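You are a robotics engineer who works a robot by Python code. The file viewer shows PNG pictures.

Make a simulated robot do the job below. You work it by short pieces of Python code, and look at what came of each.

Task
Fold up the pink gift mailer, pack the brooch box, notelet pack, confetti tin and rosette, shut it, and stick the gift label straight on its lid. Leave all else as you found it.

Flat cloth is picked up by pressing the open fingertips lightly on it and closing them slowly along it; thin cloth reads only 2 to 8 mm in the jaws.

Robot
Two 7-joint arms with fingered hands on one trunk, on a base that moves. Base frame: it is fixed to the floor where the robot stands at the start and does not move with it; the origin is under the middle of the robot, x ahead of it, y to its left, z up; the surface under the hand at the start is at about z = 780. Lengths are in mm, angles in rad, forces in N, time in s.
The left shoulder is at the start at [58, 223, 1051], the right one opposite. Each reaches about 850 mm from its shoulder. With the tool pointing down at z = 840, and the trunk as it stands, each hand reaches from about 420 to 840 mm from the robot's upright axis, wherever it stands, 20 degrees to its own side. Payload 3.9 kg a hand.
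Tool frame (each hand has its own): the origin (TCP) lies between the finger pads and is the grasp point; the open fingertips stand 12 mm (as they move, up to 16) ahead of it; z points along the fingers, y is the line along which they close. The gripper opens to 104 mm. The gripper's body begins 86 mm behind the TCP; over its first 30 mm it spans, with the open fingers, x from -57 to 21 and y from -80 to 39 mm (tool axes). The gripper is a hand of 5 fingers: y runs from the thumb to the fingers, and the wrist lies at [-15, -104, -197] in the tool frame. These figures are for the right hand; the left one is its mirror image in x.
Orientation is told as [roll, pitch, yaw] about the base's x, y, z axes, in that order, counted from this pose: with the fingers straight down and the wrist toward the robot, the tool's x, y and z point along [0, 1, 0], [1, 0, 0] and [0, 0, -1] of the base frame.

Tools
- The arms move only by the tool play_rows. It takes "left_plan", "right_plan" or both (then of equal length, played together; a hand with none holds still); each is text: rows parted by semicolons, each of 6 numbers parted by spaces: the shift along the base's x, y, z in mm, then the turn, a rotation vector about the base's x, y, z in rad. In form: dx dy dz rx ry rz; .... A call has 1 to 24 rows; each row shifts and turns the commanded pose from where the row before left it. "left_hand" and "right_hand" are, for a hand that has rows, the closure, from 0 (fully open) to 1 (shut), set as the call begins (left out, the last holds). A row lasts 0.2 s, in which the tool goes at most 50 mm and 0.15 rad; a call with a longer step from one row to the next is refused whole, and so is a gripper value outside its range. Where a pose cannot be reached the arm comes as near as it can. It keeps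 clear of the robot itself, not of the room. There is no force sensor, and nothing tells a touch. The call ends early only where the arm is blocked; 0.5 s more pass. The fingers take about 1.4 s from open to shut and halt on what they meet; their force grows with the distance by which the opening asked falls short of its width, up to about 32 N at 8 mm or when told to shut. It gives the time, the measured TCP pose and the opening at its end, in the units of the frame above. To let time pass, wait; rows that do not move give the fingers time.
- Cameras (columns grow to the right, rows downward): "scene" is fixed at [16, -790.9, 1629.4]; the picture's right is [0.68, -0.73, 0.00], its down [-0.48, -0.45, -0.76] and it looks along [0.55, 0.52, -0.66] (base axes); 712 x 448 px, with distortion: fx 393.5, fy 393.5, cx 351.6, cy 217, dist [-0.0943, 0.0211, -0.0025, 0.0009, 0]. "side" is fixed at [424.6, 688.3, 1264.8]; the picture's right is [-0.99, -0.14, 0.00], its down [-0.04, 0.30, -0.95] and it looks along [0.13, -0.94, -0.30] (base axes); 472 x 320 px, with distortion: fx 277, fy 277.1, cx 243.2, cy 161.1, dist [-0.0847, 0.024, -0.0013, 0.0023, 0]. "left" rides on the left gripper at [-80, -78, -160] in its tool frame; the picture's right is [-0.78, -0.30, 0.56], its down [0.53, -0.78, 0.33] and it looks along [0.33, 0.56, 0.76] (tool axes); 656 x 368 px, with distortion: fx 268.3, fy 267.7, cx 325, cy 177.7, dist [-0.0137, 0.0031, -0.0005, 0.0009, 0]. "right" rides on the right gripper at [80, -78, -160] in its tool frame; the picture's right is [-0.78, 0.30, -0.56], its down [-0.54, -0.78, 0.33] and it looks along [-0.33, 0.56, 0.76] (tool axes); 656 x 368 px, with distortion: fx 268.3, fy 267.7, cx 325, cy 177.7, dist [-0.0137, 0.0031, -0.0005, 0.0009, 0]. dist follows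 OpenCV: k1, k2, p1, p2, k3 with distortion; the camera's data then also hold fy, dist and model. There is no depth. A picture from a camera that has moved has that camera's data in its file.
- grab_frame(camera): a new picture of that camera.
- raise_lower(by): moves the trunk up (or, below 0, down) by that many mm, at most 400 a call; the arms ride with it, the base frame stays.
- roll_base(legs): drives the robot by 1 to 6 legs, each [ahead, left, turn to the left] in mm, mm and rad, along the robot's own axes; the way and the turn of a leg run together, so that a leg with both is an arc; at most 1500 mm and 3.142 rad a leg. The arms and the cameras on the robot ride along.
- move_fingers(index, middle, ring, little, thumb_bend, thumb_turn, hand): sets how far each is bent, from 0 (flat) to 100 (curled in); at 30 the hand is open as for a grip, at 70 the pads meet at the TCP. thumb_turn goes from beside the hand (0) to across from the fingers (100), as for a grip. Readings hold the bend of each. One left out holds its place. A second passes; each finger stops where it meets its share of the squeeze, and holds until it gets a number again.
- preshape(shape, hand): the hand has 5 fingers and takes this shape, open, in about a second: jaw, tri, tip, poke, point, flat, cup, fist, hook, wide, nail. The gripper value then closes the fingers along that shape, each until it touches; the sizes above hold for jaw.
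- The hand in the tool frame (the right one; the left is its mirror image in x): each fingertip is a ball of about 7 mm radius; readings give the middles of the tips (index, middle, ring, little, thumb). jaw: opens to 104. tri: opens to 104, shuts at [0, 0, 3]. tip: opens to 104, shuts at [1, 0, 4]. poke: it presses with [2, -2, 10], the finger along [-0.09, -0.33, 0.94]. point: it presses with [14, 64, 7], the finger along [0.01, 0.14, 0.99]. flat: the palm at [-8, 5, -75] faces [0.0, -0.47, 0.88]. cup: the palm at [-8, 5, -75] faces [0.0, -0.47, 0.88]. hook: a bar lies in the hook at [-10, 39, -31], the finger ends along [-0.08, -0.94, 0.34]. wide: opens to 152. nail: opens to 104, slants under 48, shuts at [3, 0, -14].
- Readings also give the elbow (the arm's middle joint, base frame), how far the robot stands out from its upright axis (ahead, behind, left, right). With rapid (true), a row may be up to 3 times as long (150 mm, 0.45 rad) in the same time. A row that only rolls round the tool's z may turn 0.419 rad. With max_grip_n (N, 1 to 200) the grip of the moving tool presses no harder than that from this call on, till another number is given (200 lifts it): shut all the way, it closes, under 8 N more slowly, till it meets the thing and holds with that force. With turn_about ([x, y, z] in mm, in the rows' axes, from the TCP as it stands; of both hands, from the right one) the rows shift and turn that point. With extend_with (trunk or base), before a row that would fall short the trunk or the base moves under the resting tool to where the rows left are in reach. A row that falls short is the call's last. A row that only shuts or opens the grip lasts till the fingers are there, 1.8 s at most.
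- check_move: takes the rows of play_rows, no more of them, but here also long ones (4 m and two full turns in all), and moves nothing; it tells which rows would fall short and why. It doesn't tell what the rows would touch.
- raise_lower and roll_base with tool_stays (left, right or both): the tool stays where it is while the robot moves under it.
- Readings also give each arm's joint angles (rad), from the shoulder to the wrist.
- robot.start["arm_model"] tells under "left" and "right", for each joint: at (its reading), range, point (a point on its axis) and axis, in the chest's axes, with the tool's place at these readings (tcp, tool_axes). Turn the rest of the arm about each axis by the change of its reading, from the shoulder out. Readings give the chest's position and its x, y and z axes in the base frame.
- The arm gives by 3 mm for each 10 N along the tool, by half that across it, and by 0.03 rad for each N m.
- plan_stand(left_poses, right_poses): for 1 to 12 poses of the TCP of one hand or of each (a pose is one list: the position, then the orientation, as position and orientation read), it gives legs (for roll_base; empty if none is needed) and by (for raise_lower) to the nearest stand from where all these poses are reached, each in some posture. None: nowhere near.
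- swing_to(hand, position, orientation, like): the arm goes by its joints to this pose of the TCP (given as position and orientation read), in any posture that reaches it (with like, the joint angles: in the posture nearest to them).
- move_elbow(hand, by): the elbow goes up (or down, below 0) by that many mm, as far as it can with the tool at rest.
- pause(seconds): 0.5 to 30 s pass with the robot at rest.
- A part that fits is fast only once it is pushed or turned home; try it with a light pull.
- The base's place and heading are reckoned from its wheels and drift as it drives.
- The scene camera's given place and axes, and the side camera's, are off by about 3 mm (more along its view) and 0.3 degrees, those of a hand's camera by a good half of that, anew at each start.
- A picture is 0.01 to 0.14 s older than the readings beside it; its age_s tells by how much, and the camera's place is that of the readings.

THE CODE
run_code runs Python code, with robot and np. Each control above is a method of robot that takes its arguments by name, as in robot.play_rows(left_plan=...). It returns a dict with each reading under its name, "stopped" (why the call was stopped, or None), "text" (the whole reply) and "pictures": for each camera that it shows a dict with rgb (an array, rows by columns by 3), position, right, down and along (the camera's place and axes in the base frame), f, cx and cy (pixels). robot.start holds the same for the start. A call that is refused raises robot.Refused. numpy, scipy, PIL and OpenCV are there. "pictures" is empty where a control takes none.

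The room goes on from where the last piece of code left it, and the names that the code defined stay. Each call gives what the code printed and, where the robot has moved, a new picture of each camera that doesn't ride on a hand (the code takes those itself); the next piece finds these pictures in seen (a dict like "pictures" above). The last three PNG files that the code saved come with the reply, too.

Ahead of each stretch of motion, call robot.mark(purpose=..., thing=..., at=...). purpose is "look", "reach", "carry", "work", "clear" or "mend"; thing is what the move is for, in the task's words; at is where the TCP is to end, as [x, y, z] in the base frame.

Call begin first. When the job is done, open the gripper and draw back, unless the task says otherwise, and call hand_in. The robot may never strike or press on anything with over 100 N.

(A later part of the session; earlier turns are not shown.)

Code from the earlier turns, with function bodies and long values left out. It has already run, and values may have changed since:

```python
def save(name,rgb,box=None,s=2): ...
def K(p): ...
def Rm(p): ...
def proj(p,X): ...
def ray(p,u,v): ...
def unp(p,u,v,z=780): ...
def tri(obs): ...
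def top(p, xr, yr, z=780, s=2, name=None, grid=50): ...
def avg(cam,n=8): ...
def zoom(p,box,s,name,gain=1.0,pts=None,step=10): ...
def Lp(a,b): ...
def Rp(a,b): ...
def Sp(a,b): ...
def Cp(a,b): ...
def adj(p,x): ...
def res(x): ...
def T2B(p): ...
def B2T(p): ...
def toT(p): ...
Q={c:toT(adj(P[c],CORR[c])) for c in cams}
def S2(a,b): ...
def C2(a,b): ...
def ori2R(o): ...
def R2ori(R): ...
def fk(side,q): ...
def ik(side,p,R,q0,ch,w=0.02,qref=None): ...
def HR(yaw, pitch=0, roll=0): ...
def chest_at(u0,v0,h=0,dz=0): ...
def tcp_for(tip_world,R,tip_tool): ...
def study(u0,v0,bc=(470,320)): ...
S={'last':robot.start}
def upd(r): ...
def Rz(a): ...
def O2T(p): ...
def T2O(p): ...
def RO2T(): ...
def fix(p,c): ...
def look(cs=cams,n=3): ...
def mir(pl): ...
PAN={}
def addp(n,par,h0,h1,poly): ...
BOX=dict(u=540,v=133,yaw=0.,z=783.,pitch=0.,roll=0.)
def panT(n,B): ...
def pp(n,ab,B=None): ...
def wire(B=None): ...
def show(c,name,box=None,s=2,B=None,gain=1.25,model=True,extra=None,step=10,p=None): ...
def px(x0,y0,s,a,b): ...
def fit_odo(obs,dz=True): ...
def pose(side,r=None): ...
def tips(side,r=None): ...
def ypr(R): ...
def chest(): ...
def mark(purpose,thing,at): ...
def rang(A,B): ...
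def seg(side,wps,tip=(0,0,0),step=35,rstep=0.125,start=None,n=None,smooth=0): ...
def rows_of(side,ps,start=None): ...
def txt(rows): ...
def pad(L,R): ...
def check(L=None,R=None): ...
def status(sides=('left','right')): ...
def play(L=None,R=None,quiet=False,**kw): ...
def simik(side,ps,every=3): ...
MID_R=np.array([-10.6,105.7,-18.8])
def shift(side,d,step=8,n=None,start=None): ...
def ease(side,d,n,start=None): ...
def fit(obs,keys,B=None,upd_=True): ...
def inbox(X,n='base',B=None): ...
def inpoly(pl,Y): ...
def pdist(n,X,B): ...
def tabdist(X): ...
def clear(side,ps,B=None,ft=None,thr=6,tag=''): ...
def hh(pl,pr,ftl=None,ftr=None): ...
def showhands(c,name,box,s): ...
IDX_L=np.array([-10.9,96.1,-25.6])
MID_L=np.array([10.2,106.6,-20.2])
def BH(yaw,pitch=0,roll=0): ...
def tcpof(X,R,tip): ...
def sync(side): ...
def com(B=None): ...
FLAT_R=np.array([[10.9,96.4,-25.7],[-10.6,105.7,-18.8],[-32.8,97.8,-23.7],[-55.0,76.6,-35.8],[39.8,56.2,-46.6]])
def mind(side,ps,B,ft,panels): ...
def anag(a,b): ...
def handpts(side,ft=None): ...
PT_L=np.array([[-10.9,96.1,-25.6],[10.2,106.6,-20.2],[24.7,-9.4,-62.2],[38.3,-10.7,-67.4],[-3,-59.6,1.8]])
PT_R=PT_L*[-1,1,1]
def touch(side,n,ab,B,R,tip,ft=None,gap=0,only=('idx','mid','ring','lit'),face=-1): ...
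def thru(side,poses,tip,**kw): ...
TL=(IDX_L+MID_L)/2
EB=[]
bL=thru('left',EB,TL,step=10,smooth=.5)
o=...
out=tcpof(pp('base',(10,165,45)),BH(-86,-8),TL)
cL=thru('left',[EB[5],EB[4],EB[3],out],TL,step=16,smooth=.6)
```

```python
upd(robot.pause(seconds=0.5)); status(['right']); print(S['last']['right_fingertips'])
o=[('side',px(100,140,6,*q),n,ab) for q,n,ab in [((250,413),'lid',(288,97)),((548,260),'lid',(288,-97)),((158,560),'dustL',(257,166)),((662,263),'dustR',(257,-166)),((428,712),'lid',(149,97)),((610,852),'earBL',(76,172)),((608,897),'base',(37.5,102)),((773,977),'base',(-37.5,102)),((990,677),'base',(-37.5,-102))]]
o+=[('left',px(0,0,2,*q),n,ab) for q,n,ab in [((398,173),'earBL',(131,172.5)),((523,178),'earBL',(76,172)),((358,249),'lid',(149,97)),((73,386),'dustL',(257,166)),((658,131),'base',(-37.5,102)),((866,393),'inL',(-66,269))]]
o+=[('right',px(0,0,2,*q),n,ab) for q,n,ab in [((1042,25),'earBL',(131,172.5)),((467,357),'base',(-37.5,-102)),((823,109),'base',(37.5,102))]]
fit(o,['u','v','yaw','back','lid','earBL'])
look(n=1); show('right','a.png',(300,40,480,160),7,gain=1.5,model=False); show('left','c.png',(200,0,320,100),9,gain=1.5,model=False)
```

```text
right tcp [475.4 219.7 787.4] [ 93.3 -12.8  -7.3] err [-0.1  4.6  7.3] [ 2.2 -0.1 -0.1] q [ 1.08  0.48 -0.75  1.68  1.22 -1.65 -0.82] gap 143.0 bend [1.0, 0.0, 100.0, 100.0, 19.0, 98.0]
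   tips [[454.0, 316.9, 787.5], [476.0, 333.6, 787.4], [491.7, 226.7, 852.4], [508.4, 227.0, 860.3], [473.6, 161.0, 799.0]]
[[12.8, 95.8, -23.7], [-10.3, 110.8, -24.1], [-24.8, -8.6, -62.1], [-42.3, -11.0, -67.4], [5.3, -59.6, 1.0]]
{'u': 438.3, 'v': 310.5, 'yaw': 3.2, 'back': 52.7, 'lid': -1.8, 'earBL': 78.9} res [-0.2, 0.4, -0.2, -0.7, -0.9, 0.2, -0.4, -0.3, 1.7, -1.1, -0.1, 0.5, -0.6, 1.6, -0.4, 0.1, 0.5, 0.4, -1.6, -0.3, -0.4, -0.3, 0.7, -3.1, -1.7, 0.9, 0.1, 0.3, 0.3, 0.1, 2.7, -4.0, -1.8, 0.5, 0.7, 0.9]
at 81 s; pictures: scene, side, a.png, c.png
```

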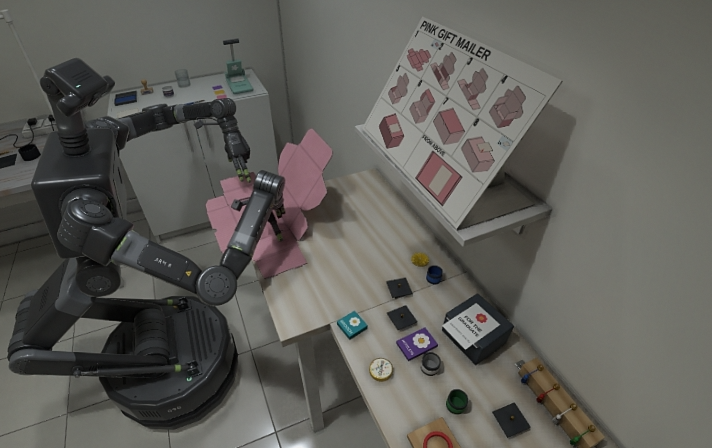

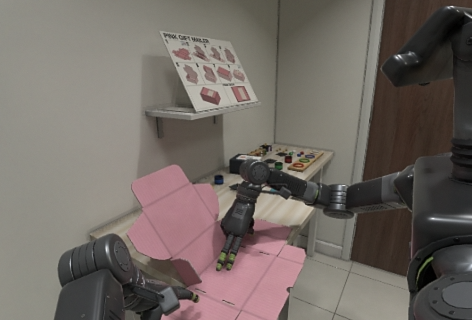

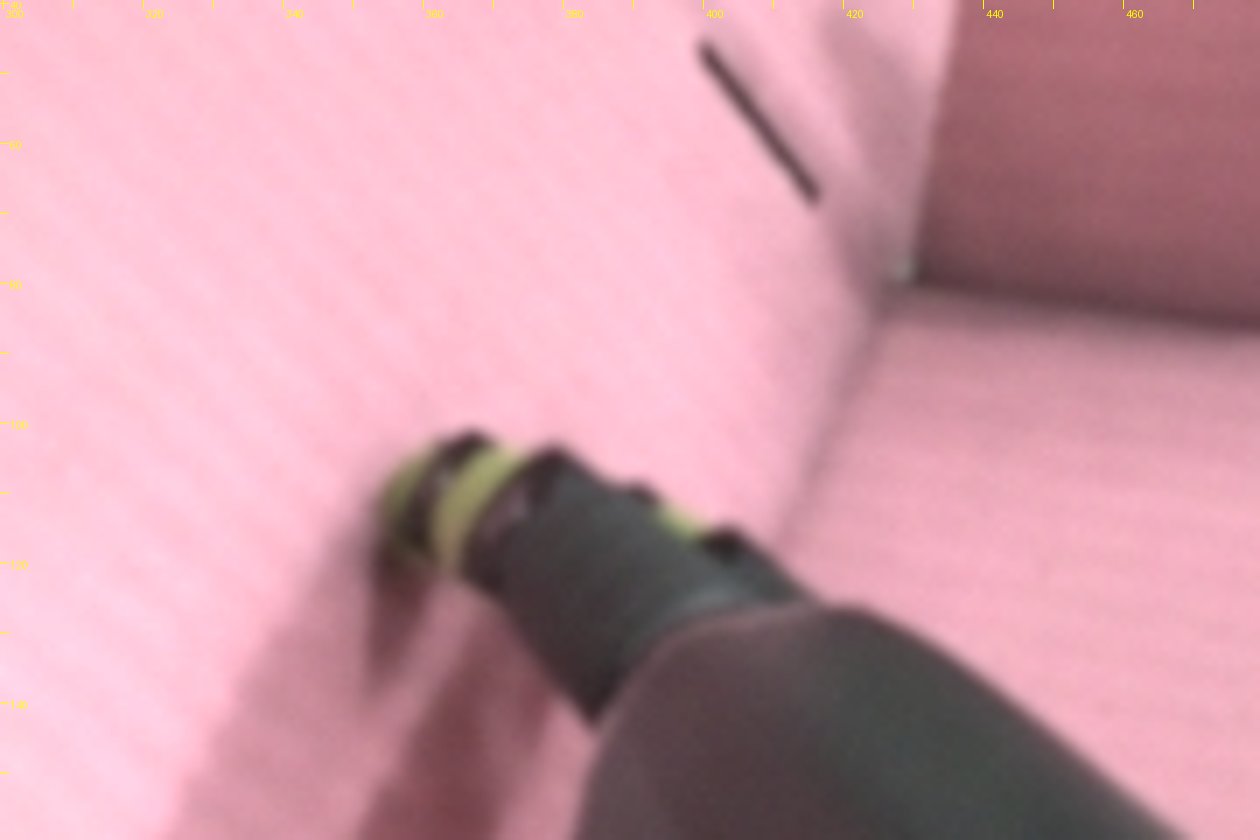

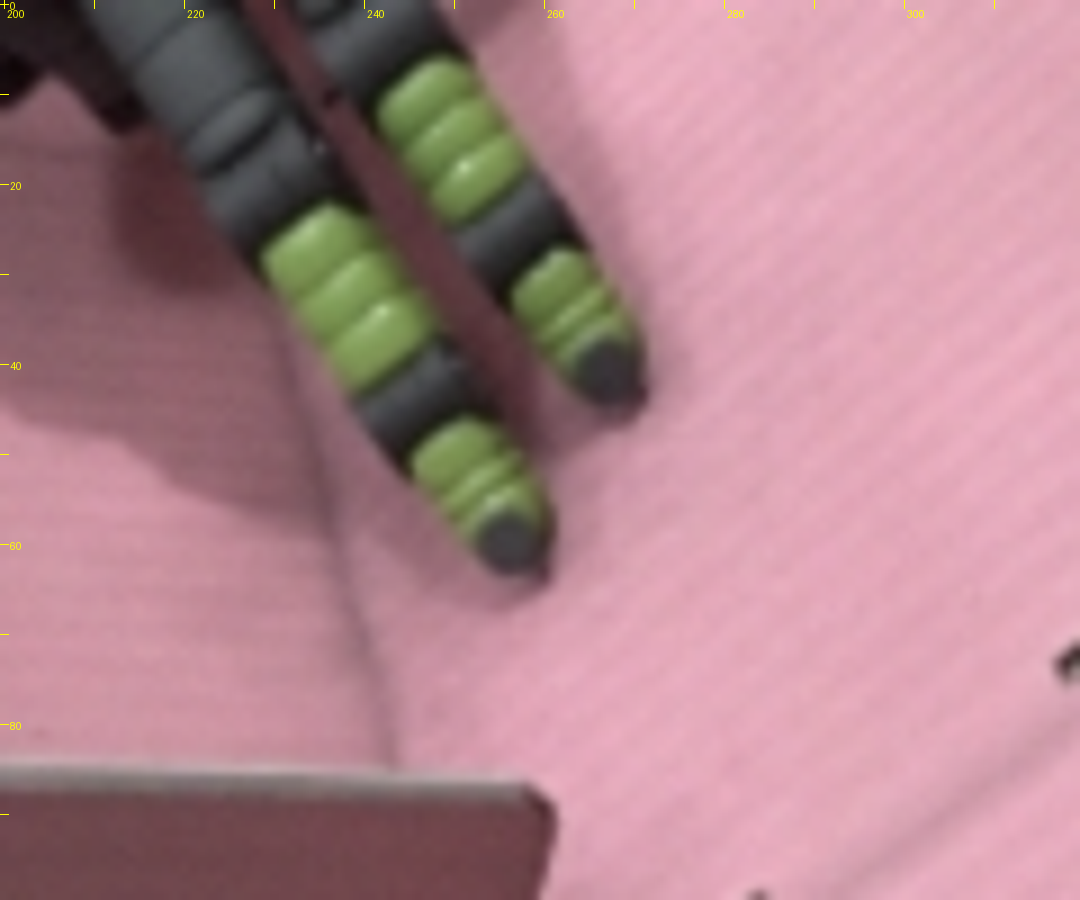

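```python
sync('left')
FW=[]
for th,a_,b_,yw,pt in [(0,-127,90,-78,34),(22,-127,90,-78,32),(45,-127,88,-78,26),(68,-127,88,-79,16),(90,-127,86,-81,5),(112,-127,86,-84,-5),(132,-127,84,-87,-11),(150,-127,84,-88,-14)]:
    B={**BOX,'front':th}; ps=touch('left','front',(a_,b_),B,BH(yw,pt),MID_L,PT_L); FW.append(ps)
    clear('left',ps,B,PT_L,tag='%d %s %s'%(th,inbox(ps[0]+ps[1]@MID_L).round(0),hh(ps,pose('right'))),thr=8)
ap=seg('left',[(pp('base',(-90,135,50)),BH(-82,0)),(pp('base',(-170,108,28)),BH(-78,18)),(pp('base',(-170,98,-22)),BH(-78,32)),(pp('base',(-129,90,-22)),BH(-78,34))],MID_L,step=26,smooth=.6)
for x in ap: clear('left',x,ft=PT_L,tag='ap',thr=10)
fw=thru('left',FW,MID_L,step=10,smooth=.5,start=ap[-1])
check(ap); check(ap+fw); simik('left',ap+fw,5); print(len(ap),len(fw))
```

```text
0 [-127.   90.   -8.] midTIP-idxTIP 152 | front:midTIP 0o; earFL:midD 1o
22 [-126.   90.   13.] midTIP-idxTIP 150 | front:midTIP 0o; earFL:midD 2o
45 [-116.   88.   34.] midTIP-idxTIP 143 | front:midTIP 0o; earFL:midD 1o
68 [-100.   88.   49.] midTIP-idxTIP 134 | front:midTIP 0o; earFL:midD 1o
90 [-79.  86.  56.] midTIP-idxTIP 120 | front:midTIP 0o; earFL:midD 2o
112 [-58.  86.  55.] midTIP-idxTIP 106 | front:midTIP 0o; earFL:midD 5o
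132 [-40.  84.  47.] midTIP-idxTIP 91 | front:midTIP 0o
150 [-27.  84.  35.] midTIP-idxTIP 80 | front:midTIP 0o
ap | 
ap | 
ap | 
ap | 
ap | 
ap | 
ap | 
ap | 
ap | 
ap | 
ap | 
ap | 
every row is in reach
left fingertips at the last pose, as now bent (base frame): [[418.0, 260.0, 759.0], [439.0, 246.0, 759.0], [468.0, 363.0, 730.0], [481.0, 365.0, 734.0], [440.0, 372.0, 649.0]]
every row is in reach
left fingertips at the last pose, as now bent (base frame): [[514.0, 222.0, 825.0], [533.0, 207.0, 816.0], [577.0, 301.0, 886.0], [589.0, 297.0, 891.0], [568.0, 371.0, 836.0]]
0 [ 1.16  1.07 -0.93  1.93  1.69 -1.35 -0.67] 0.0 elbow [174. 843. 968.] wrist [ 403.  653. 1025.]
5 [ 0.86  1.43 -0.97  2.39  1.69 -0.78 -0.59] 0.0 elbow [  72.  886. 1012.] wrist [264. 654. 975.]
10 [ 0.13  1.23 -0.79  2.16  2.39 -0.38 -1.78] 0.0 elbow [ 34. 867. 927.] wrist [213. 662. 795.]
15 [ 0.36  1.28 -0.89  2.21  2.26 -0.36 -1.49] 0.0 elbow [ 58. 873. 947.] wrist [242. 657. 839.]
20 [ 0.83  1.29 -0.96  2.33  1.63 -0.72 -0.55] 0.0 elbow [100. 873. 974.] wrist [284. 634. 955.]
25 [ 1.23  0.97 -1.01  2.13  1.58 -1.35 -0.37] 0.0 elbow [203. 824. 964.] wrist [ 363.  577. 1038.]
28 [ 1.3   0.86 -1.07  2.    1.54 -1.47 -0.41] 0.0 elbow [235. 799. 965.] wrist [ 397.  555. 1041.]
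12 17
at 81 s; pictures: scene, side
```

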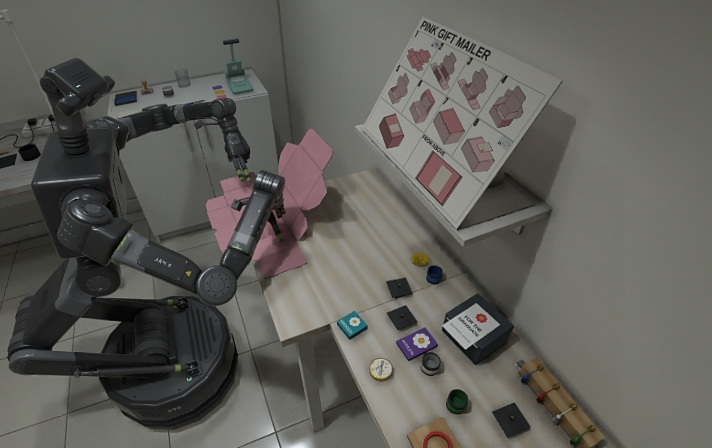

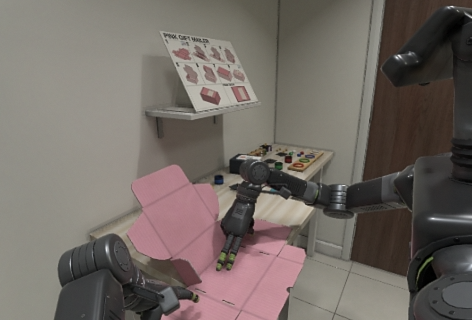

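```python
import inspect
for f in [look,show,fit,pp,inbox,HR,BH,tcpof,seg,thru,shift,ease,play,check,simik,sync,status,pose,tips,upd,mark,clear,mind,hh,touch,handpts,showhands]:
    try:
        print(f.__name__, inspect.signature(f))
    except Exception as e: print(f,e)
print(BOX)
print(PAN)
print(len(ap),len(fw))
print(FW)
status()
```

```text
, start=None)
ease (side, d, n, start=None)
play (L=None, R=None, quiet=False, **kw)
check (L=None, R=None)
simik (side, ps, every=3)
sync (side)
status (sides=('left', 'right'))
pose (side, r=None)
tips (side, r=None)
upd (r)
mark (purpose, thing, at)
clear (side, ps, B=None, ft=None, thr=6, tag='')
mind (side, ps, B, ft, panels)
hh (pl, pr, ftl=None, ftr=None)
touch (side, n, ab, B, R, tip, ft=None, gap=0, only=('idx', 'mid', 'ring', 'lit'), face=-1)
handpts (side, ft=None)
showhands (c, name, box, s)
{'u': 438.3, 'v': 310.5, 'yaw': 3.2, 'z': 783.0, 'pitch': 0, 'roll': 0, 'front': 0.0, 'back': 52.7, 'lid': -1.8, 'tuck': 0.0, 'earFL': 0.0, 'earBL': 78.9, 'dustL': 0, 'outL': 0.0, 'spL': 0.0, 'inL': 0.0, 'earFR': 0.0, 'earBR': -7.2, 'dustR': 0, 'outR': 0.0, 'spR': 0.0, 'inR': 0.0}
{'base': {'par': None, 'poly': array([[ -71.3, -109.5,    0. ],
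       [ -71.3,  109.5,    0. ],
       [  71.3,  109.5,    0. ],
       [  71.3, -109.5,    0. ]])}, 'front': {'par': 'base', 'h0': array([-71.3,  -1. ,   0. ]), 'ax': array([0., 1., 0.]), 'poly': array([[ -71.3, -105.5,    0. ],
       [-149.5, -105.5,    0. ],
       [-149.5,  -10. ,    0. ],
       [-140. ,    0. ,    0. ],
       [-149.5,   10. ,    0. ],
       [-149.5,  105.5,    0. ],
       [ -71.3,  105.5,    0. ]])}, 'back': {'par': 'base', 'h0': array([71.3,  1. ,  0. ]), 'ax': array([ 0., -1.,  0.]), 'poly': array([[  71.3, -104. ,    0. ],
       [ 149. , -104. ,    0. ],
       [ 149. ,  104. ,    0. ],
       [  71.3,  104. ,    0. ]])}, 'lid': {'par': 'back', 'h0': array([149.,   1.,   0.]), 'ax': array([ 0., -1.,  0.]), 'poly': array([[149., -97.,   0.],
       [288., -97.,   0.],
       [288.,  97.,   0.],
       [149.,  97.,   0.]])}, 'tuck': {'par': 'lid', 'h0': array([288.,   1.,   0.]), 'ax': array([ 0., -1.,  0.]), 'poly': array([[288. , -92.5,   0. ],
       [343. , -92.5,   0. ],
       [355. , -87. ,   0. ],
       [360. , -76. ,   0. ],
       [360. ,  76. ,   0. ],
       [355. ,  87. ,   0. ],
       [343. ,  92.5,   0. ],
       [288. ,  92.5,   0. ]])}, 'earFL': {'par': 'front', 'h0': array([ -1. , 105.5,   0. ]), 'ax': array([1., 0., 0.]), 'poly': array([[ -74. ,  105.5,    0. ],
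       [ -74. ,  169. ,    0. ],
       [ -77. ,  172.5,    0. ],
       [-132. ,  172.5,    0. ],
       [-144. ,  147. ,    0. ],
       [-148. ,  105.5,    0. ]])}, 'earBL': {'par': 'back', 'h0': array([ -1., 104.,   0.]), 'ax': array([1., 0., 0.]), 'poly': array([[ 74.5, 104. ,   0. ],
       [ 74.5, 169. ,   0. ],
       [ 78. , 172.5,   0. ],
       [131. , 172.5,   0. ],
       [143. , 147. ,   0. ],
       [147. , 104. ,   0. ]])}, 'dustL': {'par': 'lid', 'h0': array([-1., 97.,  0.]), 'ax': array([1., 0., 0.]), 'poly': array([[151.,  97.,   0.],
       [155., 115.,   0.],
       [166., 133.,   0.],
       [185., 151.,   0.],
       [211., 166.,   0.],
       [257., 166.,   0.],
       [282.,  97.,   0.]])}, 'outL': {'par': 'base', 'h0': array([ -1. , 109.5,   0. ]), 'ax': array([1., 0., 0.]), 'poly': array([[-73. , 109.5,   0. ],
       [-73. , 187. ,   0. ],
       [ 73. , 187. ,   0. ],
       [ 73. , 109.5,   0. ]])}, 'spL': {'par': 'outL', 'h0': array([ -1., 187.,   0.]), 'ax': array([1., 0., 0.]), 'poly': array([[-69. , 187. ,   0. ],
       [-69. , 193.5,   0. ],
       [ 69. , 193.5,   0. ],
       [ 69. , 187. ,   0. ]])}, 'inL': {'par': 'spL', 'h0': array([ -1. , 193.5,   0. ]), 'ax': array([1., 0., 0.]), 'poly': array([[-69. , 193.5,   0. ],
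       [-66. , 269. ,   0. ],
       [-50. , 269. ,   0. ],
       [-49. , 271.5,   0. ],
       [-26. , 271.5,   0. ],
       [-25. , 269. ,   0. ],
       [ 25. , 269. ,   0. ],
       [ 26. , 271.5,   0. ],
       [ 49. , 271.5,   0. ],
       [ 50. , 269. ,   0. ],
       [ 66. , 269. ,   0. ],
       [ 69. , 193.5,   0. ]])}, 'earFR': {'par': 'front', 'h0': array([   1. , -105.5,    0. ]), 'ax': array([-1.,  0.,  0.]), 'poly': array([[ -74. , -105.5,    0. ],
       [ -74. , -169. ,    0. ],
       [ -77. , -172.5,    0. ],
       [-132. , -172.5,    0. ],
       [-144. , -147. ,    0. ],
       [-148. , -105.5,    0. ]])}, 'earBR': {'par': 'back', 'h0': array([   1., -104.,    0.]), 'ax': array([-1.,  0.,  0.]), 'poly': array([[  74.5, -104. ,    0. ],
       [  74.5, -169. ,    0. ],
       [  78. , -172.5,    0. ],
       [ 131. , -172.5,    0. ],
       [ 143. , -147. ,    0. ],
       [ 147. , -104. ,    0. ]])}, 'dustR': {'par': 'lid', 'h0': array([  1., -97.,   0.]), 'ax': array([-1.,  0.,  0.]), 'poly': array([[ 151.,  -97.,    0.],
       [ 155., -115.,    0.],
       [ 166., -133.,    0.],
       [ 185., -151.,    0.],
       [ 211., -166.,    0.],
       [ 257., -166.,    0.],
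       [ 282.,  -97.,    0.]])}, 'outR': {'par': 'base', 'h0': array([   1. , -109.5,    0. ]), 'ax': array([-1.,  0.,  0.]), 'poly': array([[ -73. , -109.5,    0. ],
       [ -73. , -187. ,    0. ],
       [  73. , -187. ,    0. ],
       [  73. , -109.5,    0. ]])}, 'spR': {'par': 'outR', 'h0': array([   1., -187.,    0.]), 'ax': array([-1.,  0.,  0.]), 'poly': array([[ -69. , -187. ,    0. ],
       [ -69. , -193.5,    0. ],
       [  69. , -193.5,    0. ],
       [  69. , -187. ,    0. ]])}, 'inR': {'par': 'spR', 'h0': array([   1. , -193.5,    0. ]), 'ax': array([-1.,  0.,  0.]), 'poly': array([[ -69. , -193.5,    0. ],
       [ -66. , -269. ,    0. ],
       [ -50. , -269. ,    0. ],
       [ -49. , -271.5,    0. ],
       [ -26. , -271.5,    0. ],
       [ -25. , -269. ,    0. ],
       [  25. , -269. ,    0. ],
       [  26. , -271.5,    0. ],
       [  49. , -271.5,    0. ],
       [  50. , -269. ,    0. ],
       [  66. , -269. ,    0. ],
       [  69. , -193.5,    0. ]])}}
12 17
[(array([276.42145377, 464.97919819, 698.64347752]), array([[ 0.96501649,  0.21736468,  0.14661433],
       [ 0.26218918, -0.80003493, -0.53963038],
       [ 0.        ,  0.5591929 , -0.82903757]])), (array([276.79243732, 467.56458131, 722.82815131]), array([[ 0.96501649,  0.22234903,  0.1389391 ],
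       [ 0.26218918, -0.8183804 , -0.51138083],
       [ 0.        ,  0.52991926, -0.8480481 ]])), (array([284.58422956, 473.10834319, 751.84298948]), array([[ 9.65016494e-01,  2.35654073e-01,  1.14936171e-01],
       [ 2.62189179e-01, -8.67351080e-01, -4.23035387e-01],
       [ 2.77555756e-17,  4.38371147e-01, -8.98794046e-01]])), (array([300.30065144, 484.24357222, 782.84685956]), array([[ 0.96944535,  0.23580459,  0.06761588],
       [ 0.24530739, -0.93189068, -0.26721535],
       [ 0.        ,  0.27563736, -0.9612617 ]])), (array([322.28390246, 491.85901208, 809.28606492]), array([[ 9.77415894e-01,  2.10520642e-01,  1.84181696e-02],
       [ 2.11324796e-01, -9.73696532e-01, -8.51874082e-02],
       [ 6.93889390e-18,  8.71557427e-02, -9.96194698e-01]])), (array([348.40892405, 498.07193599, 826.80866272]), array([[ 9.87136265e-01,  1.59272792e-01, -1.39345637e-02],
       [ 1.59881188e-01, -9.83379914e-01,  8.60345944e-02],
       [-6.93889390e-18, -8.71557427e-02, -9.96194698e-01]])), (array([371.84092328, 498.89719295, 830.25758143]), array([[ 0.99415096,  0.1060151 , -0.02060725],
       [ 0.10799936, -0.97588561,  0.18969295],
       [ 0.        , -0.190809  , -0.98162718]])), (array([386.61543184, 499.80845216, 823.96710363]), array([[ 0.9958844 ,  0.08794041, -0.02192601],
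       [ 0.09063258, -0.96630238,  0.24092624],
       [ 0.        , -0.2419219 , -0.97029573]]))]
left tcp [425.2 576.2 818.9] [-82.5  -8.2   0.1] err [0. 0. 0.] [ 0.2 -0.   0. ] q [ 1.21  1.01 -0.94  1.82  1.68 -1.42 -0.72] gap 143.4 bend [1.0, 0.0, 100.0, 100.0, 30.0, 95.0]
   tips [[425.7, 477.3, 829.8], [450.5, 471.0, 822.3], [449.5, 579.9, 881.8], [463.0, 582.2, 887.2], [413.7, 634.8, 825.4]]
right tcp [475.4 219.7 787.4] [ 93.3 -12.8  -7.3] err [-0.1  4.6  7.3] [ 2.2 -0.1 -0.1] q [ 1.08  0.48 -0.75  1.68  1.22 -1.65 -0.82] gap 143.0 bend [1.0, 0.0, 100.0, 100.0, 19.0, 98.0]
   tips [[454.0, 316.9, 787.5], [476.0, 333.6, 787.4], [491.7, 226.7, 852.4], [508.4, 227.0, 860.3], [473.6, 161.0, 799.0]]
at 81 s; pictures: none, as the robot has not moved
```

```python
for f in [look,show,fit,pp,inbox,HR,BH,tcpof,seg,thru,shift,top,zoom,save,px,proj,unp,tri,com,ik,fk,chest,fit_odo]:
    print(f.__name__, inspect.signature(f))
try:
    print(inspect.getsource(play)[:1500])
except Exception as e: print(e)
look(('scene','side','left','right'))
print({k:Q[k]['rgb'].shape for k in Q})
print(TL,PT_L,PT_R,FLAT_R,MID_R,MID_L,IDX_L)
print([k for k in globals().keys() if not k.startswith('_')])
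```

```text
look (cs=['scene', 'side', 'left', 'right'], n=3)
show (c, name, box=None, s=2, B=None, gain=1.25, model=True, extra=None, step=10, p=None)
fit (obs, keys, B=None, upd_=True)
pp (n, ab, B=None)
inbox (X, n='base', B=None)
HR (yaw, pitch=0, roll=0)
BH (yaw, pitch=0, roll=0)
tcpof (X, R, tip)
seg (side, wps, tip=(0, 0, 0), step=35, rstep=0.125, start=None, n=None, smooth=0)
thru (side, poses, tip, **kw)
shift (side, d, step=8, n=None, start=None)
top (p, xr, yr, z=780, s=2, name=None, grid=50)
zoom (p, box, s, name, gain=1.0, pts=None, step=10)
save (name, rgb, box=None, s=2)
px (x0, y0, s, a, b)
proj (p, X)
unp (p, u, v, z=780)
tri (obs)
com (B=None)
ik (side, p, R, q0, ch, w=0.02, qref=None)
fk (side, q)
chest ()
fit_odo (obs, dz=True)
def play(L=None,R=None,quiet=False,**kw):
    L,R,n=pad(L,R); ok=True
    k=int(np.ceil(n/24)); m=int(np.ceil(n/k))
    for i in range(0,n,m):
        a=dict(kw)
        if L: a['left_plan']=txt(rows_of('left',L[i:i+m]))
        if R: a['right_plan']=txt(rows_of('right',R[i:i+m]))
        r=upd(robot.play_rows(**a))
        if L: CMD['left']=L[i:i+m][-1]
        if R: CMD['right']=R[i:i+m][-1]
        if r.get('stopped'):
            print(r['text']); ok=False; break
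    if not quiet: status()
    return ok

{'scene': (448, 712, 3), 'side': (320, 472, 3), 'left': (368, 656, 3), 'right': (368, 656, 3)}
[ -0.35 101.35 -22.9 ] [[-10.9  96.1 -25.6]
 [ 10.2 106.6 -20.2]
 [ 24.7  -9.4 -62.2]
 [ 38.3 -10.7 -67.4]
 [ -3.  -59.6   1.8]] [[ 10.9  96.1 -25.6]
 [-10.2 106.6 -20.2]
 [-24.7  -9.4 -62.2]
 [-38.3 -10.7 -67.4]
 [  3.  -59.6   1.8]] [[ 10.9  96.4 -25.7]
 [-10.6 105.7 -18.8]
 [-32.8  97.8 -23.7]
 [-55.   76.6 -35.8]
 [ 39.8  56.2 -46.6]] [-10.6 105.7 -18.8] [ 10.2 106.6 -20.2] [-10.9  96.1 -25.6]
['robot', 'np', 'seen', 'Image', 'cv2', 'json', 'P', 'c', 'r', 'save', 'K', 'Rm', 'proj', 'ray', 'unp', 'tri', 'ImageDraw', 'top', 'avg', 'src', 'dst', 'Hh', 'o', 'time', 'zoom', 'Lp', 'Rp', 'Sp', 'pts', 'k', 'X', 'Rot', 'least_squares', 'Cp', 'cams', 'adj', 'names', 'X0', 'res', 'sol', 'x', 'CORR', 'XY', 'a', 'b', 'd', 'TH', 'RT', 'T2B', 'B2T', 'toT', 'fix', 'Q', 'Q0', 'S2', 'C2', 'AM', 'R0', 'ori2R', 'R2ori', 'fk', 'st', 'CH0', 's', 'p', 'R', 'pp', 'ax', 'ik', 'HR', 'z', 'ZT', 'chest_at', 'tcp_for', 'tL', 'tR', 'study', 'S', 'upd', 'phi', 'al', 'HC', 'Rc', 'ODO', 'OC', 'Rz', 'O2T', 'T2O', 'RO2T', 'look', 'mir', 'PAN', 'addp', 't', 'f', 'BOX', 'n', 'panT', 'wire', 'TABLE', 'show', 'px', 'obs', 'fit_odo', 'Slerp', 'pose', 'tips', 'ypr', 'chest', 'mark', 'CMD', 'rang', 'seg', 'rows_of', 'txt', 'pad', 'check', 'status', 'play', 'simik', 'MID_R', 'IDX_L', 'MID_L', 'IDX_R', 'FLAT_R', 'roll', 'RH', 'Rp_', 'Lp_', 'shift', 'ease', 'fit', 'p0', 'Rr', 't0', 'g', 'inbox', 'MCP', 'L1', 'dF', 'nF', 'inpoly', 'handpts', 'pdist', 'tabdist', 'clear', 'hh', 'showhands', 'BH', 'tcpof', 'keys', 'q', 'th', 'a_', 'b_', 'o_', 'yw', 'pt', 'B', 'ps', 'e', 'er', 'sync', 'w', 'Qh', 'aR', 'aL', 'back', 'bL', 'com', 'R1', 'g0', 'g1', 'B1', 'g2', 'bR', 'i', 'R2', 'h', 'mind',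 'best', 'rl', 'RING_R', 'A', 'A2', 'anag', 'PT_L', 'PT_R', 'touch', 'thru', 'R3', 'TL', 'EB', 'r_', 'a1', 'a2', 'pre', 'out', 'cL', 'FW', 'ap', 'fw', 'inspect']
at 81 s; pictures: none, as the robot has not moved
```

```python
show('scene','a.png',box=(100,80,420,330),s=3)
show('side','b.png',s=2)
show('left','c.png',s=1.5,model=False)
```

```text
at 81 s; pictures: a.png, b.png, c.png
```

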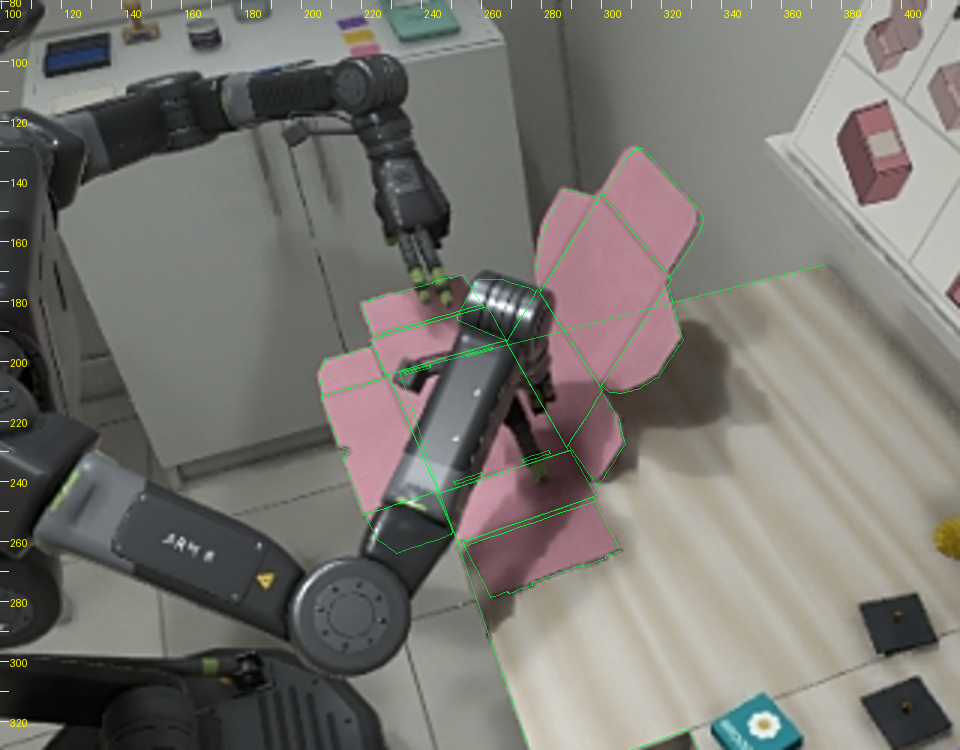

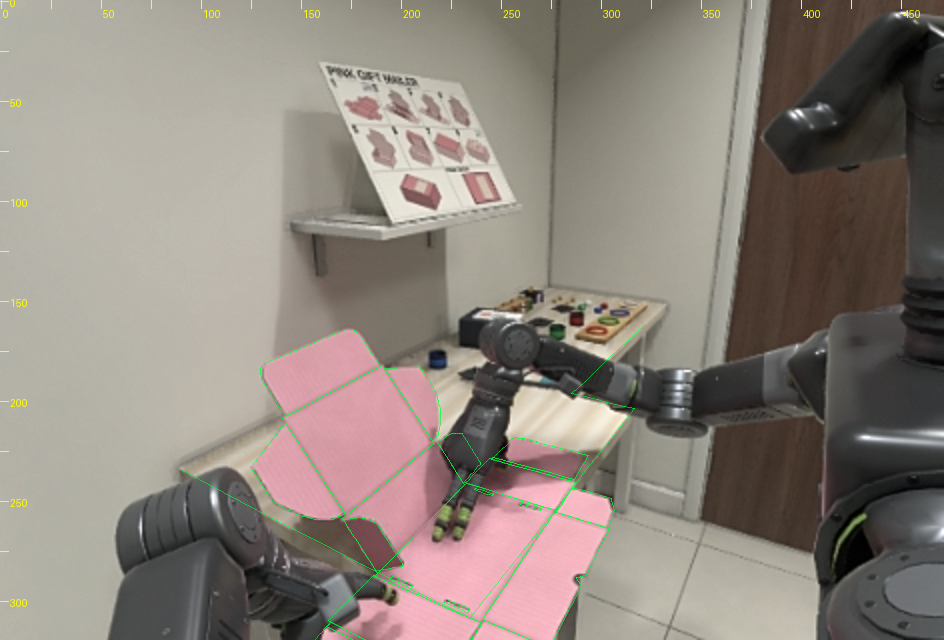

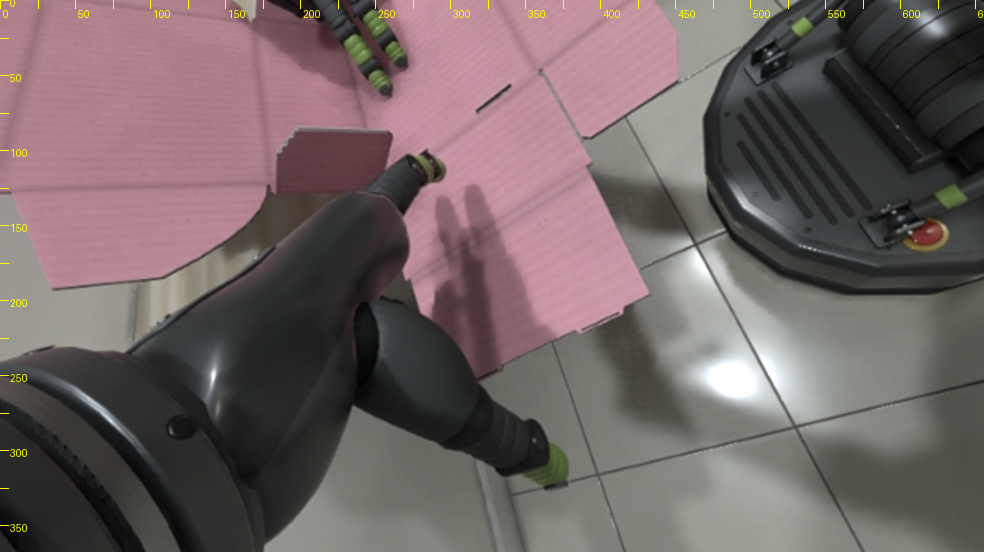

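```python
for i,(p,R) in enumerate(ap+fw):
    print(i,p.round(0),ypr(R).round(0) if hasattr(ypr(R),'round') else ypr(R),'tip',inbox(p+R@TL).round(0), hh((p,R),pose('right'),PT_L,PT_R))
check(L=ap+fw)
```

```text
0 [400. 569. 818.] [-82.  -6.   0.] tip [-15. 158.  46.] midTIP-midTIP 136
1 [375. 562. 816.] [-81.  -4.   0.] tip [-39. 152.  48.] midTIP-idxTIP 140
2 [351. 555. 815.] [-80.  -3.   0.] tip [-62. 147.  50.] midTIP-idxTIP 145
3 [326. 548. 814.] [-79.  -1.   0.] tip [-86. 142.  52.] midTIP-idxTIP 153
4 [301. 539. 807.] [-78.   2.   0.] tip [-110.  136.   50.] midTIP-idxTIP 162
5 [278. 527. 792.] [-77.   7.   0.] tip [-132.  128.   44.] midTIP-idxTIP 171
6 [255. 514. 777.] [-76.  12.   0.] tip [-155.  121.   37.] midTIP-idxTIP 183
7 [234. 501. 760.] [-75.  17.   0.] tip [-175.  113.   29.] midTIP-idxTIP 196
8 [229. 489. 731.] [-75.  23.   0.] tip [-182.  108.    9.] midTIP-idxTIP 198
9 [233. 477. 699.] [-75.  30.  -0.] tip [-180.  103.  -14.] midTIP-idxTIP 195
10 [250. 470. 686.] [-75.  33.   0.] tip [-165.   98.  -23.] midTIP-idxTIP 180
11 [274. 465. 685.] [-75.  34.   0.] tip [-141.   94.  -23.] midTIP-idxTIP 157
12 [276. 465. 694.] [-75.  34.  -0.] tip [-139.   94.  -13.] midTIP-idxTIP 155
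13 [276. 466. 704.] [-75.  34.  -0.] tip [-138.   94.   -4.] midTIP-idxTIP 153
14 [277. 467. 715.] [-75.  33.   0.] tip [-138.   94.    6.] midTIP-idxTIP 153
15 [278. 468. 726.] [-75.  31.   0.] tip [-136.   93.   15.] midTIP-idxTIP 151
16 [281. 471. 738.] [-75.  29.   0.] tip [-133.   93.   24.] midTIP-idxTIP 148
17 [284. 473. 750.] [-75.  26.   0.] tip [-128.   92.   32.] midTIP-idxTIP 145
18 [290. 477. 763.] [-75.  22.   0.] tip [-122.   92.   40.] midTIP-idxTIP 141
19 [297. 482. 776.] [-76.  18.   0.] tip [-115.   92.   46.] midTIP-idxTIP 137
20 [305. 486. 788.] [-76.  14.   0.] tip [-107.   91.   52.] midTIP-idxTIP 132
21 [314. 490. 800.] [-77.   9.   0.] tip [-98.  90.  55.] midTIP-idxTIP 126
22 [325. 493. 811.] [-78.   4.   0.] tip [-89.  90.  58.] midTIP-idxTIP 119
23 [336. 496. 819.] [-79.  -0.   0.] tip [-79.  90.  58.] midTIP-idxTIP 113
24 [348. 498. 826.] [-81.  -5.   0.] tip [-70.  90.  57.] midTIP-idxTIP 106
25 [359. 499. 828.] [-82.  -8.   0.] tip [-61.  89.  54.] midTIP-idxTIP 99
26 [370. 499. 830.] [-84. -11.   0.] tip [-52.  88.  51.] midTIP-idxTIP 92
27 [379. 499. 827.] [-84. -12.   0.] tip [-45.  88.  45.] midTIP-idxTIP 86
28 [387. 500. 824.] [-85. -14.   0.] tip [-38.  88.  39.] midTIP-idxTIP 80
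every row is in reach
left fingertips at the last pose, as now bent (base frame): [[514.0, 222.0, 825.0], [533.0, 207.0, 816.0], [577.0, 301.0, 886.0], [589.0, 297.0, 891.0], [568.0, 371.0, 836.0]]
at 81 s; pictures: scene, side
```

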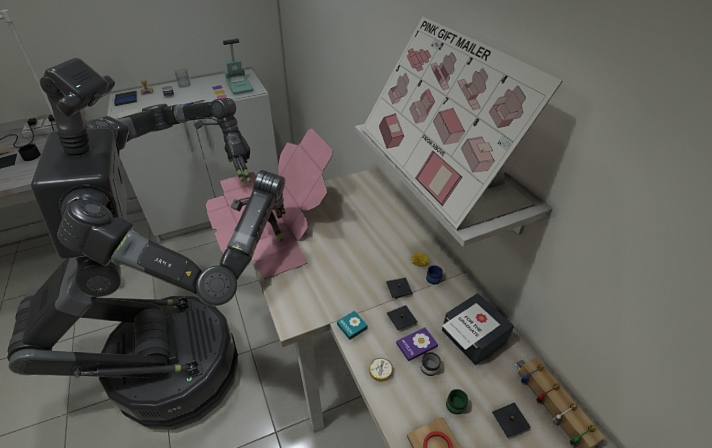

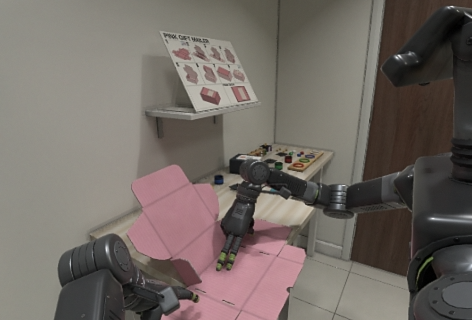

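```python
mark('reach','front wall of the pink gift mailer',ap[-1][0])
ok=play(L=ap,quiet=True)
if ok:
    mark('work','front wall of the pink gift mailer',fw[-1][0])
    ok=play(L=fw)
look()
B=dict(BOX,front=148)
show('scene','a.png',box=(170,110,350,300),s=5,B=B)
show('side','b.png',box=(100,140,340,320),s=4,B=B)
show('left','c.png',s=1.5,B=B)
```

```text
left tcp [381.9 503.6 821.3] [-87.2 -13.6   0.3] err [-4.7  3.7 -2.7] [-0.4 -0.4 -2.5] q [ 1.36  0.9  -1.15  2.02  1.59 -1.41 -0.47] gap 143.4 bend [1.0, 0.0, 100.0, 100.0, 30.0, 95.0]
   tips [[374.2, 404.3, 822.9], [389.4, 398.6, 813.7], [406.5, 499.3, 884.1], [420.5, 499.9, 887.6], [375.3, 562.0, 833.3]]
right tcp [484.1 214.9 795.1] [ 89.9 -10.5  -8.6] err [ 8.6 -0.2 15. ] [ 4.6 -1.4 -3.3] q [ 1.07  0.5  -0.72  1.68  1.22 -1.62 -0.8 ] gap 155.3 bend [0.0, 0.0, 100.0, 100.0, 25.0, 89.0]
   tips [[474.0, 321.7, 807.4], [499.4, 322.4, 797.0], [498.4, 218.4, 860.4], [510.0, 218.4, 867.3], [465.8, 150.7, 804.5]]
at 88 s; pictures: scene, side, a.png, b.png, c.png
```

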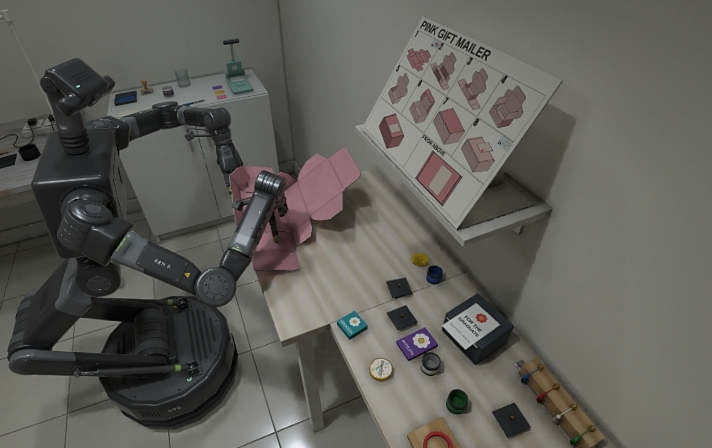

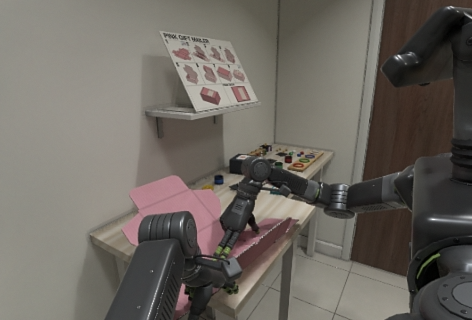

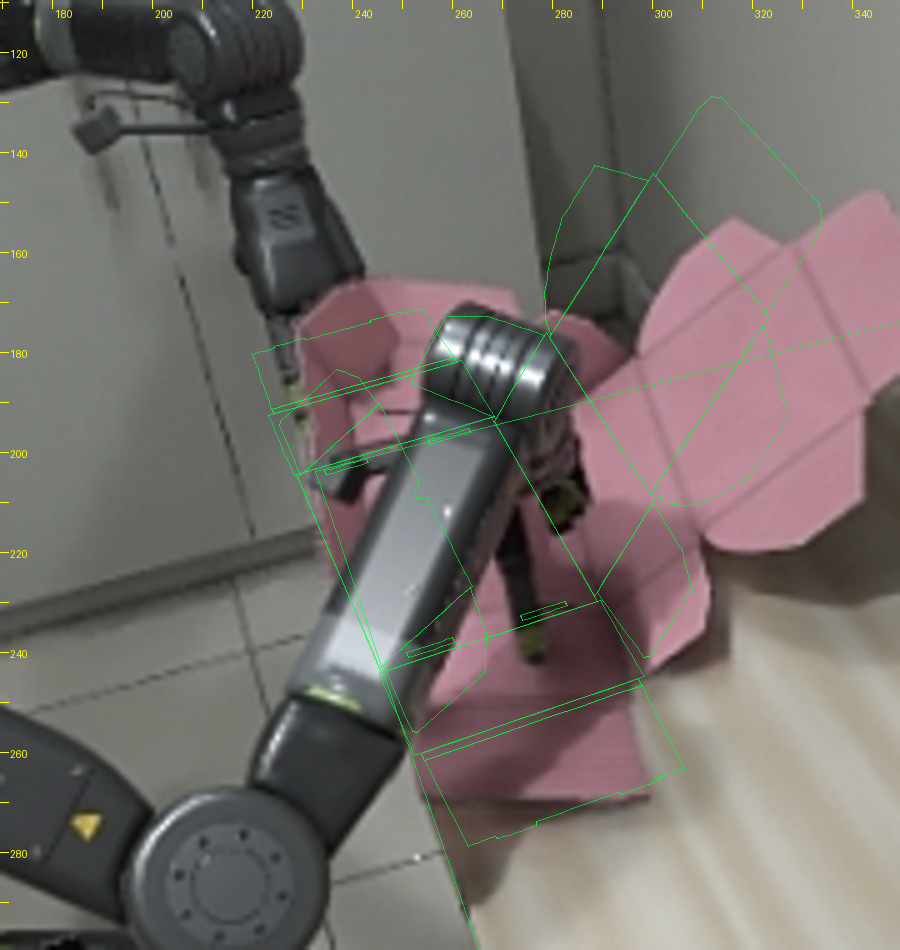

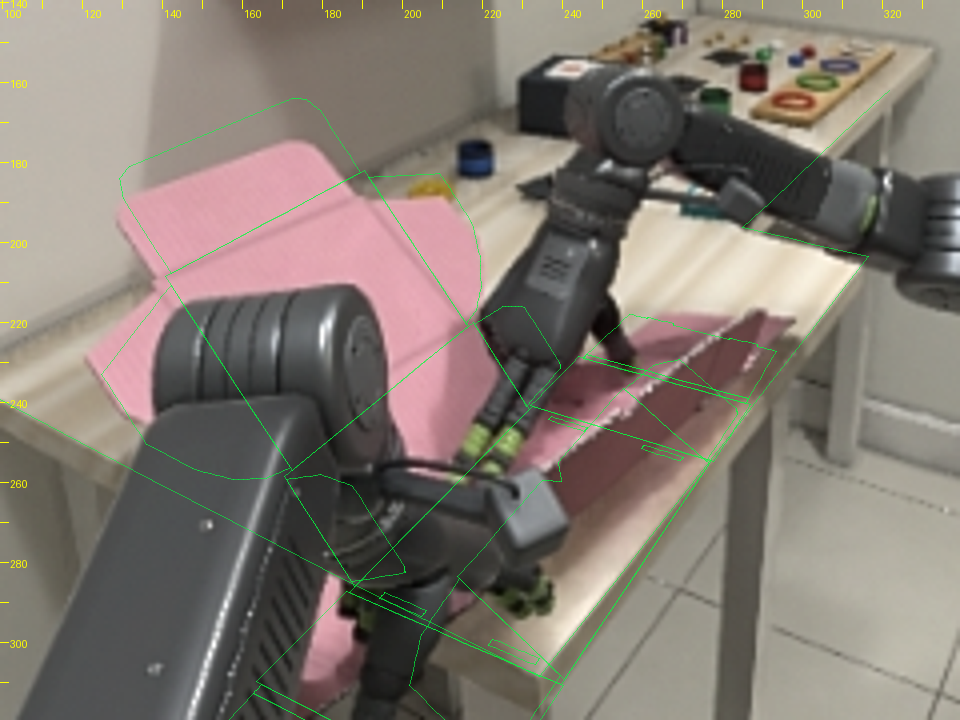

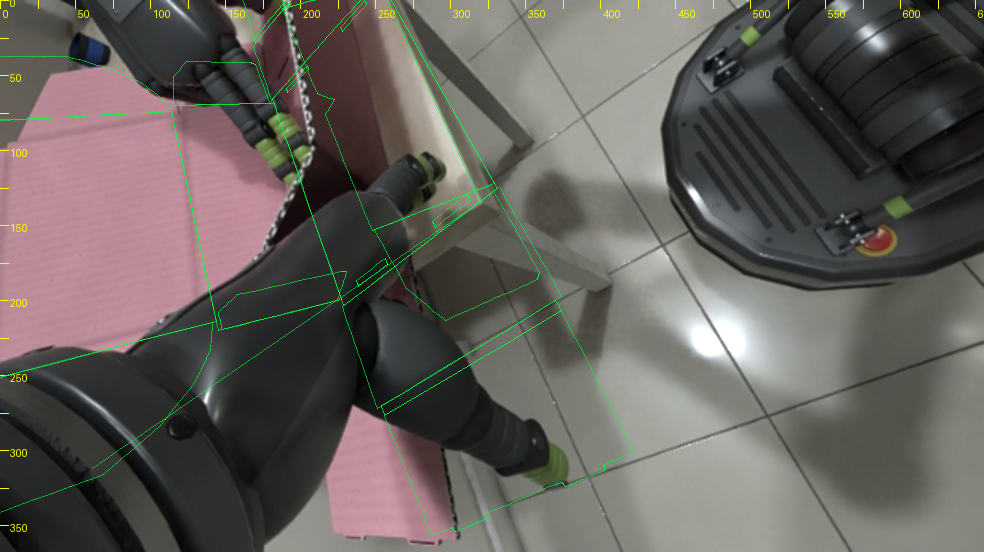

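```python
show('right','a.png',s=1.6,model=False,gain=1.6)
show('scene','b.png',box=(200,130,370,290),s=6,model=False,gain=1.5)
show('side','c.png',box=(110,160,320,320),s=5,model=False,gain=1.5)
```

```text
at 88 s; pictures: a.png, b.png, c.png
```

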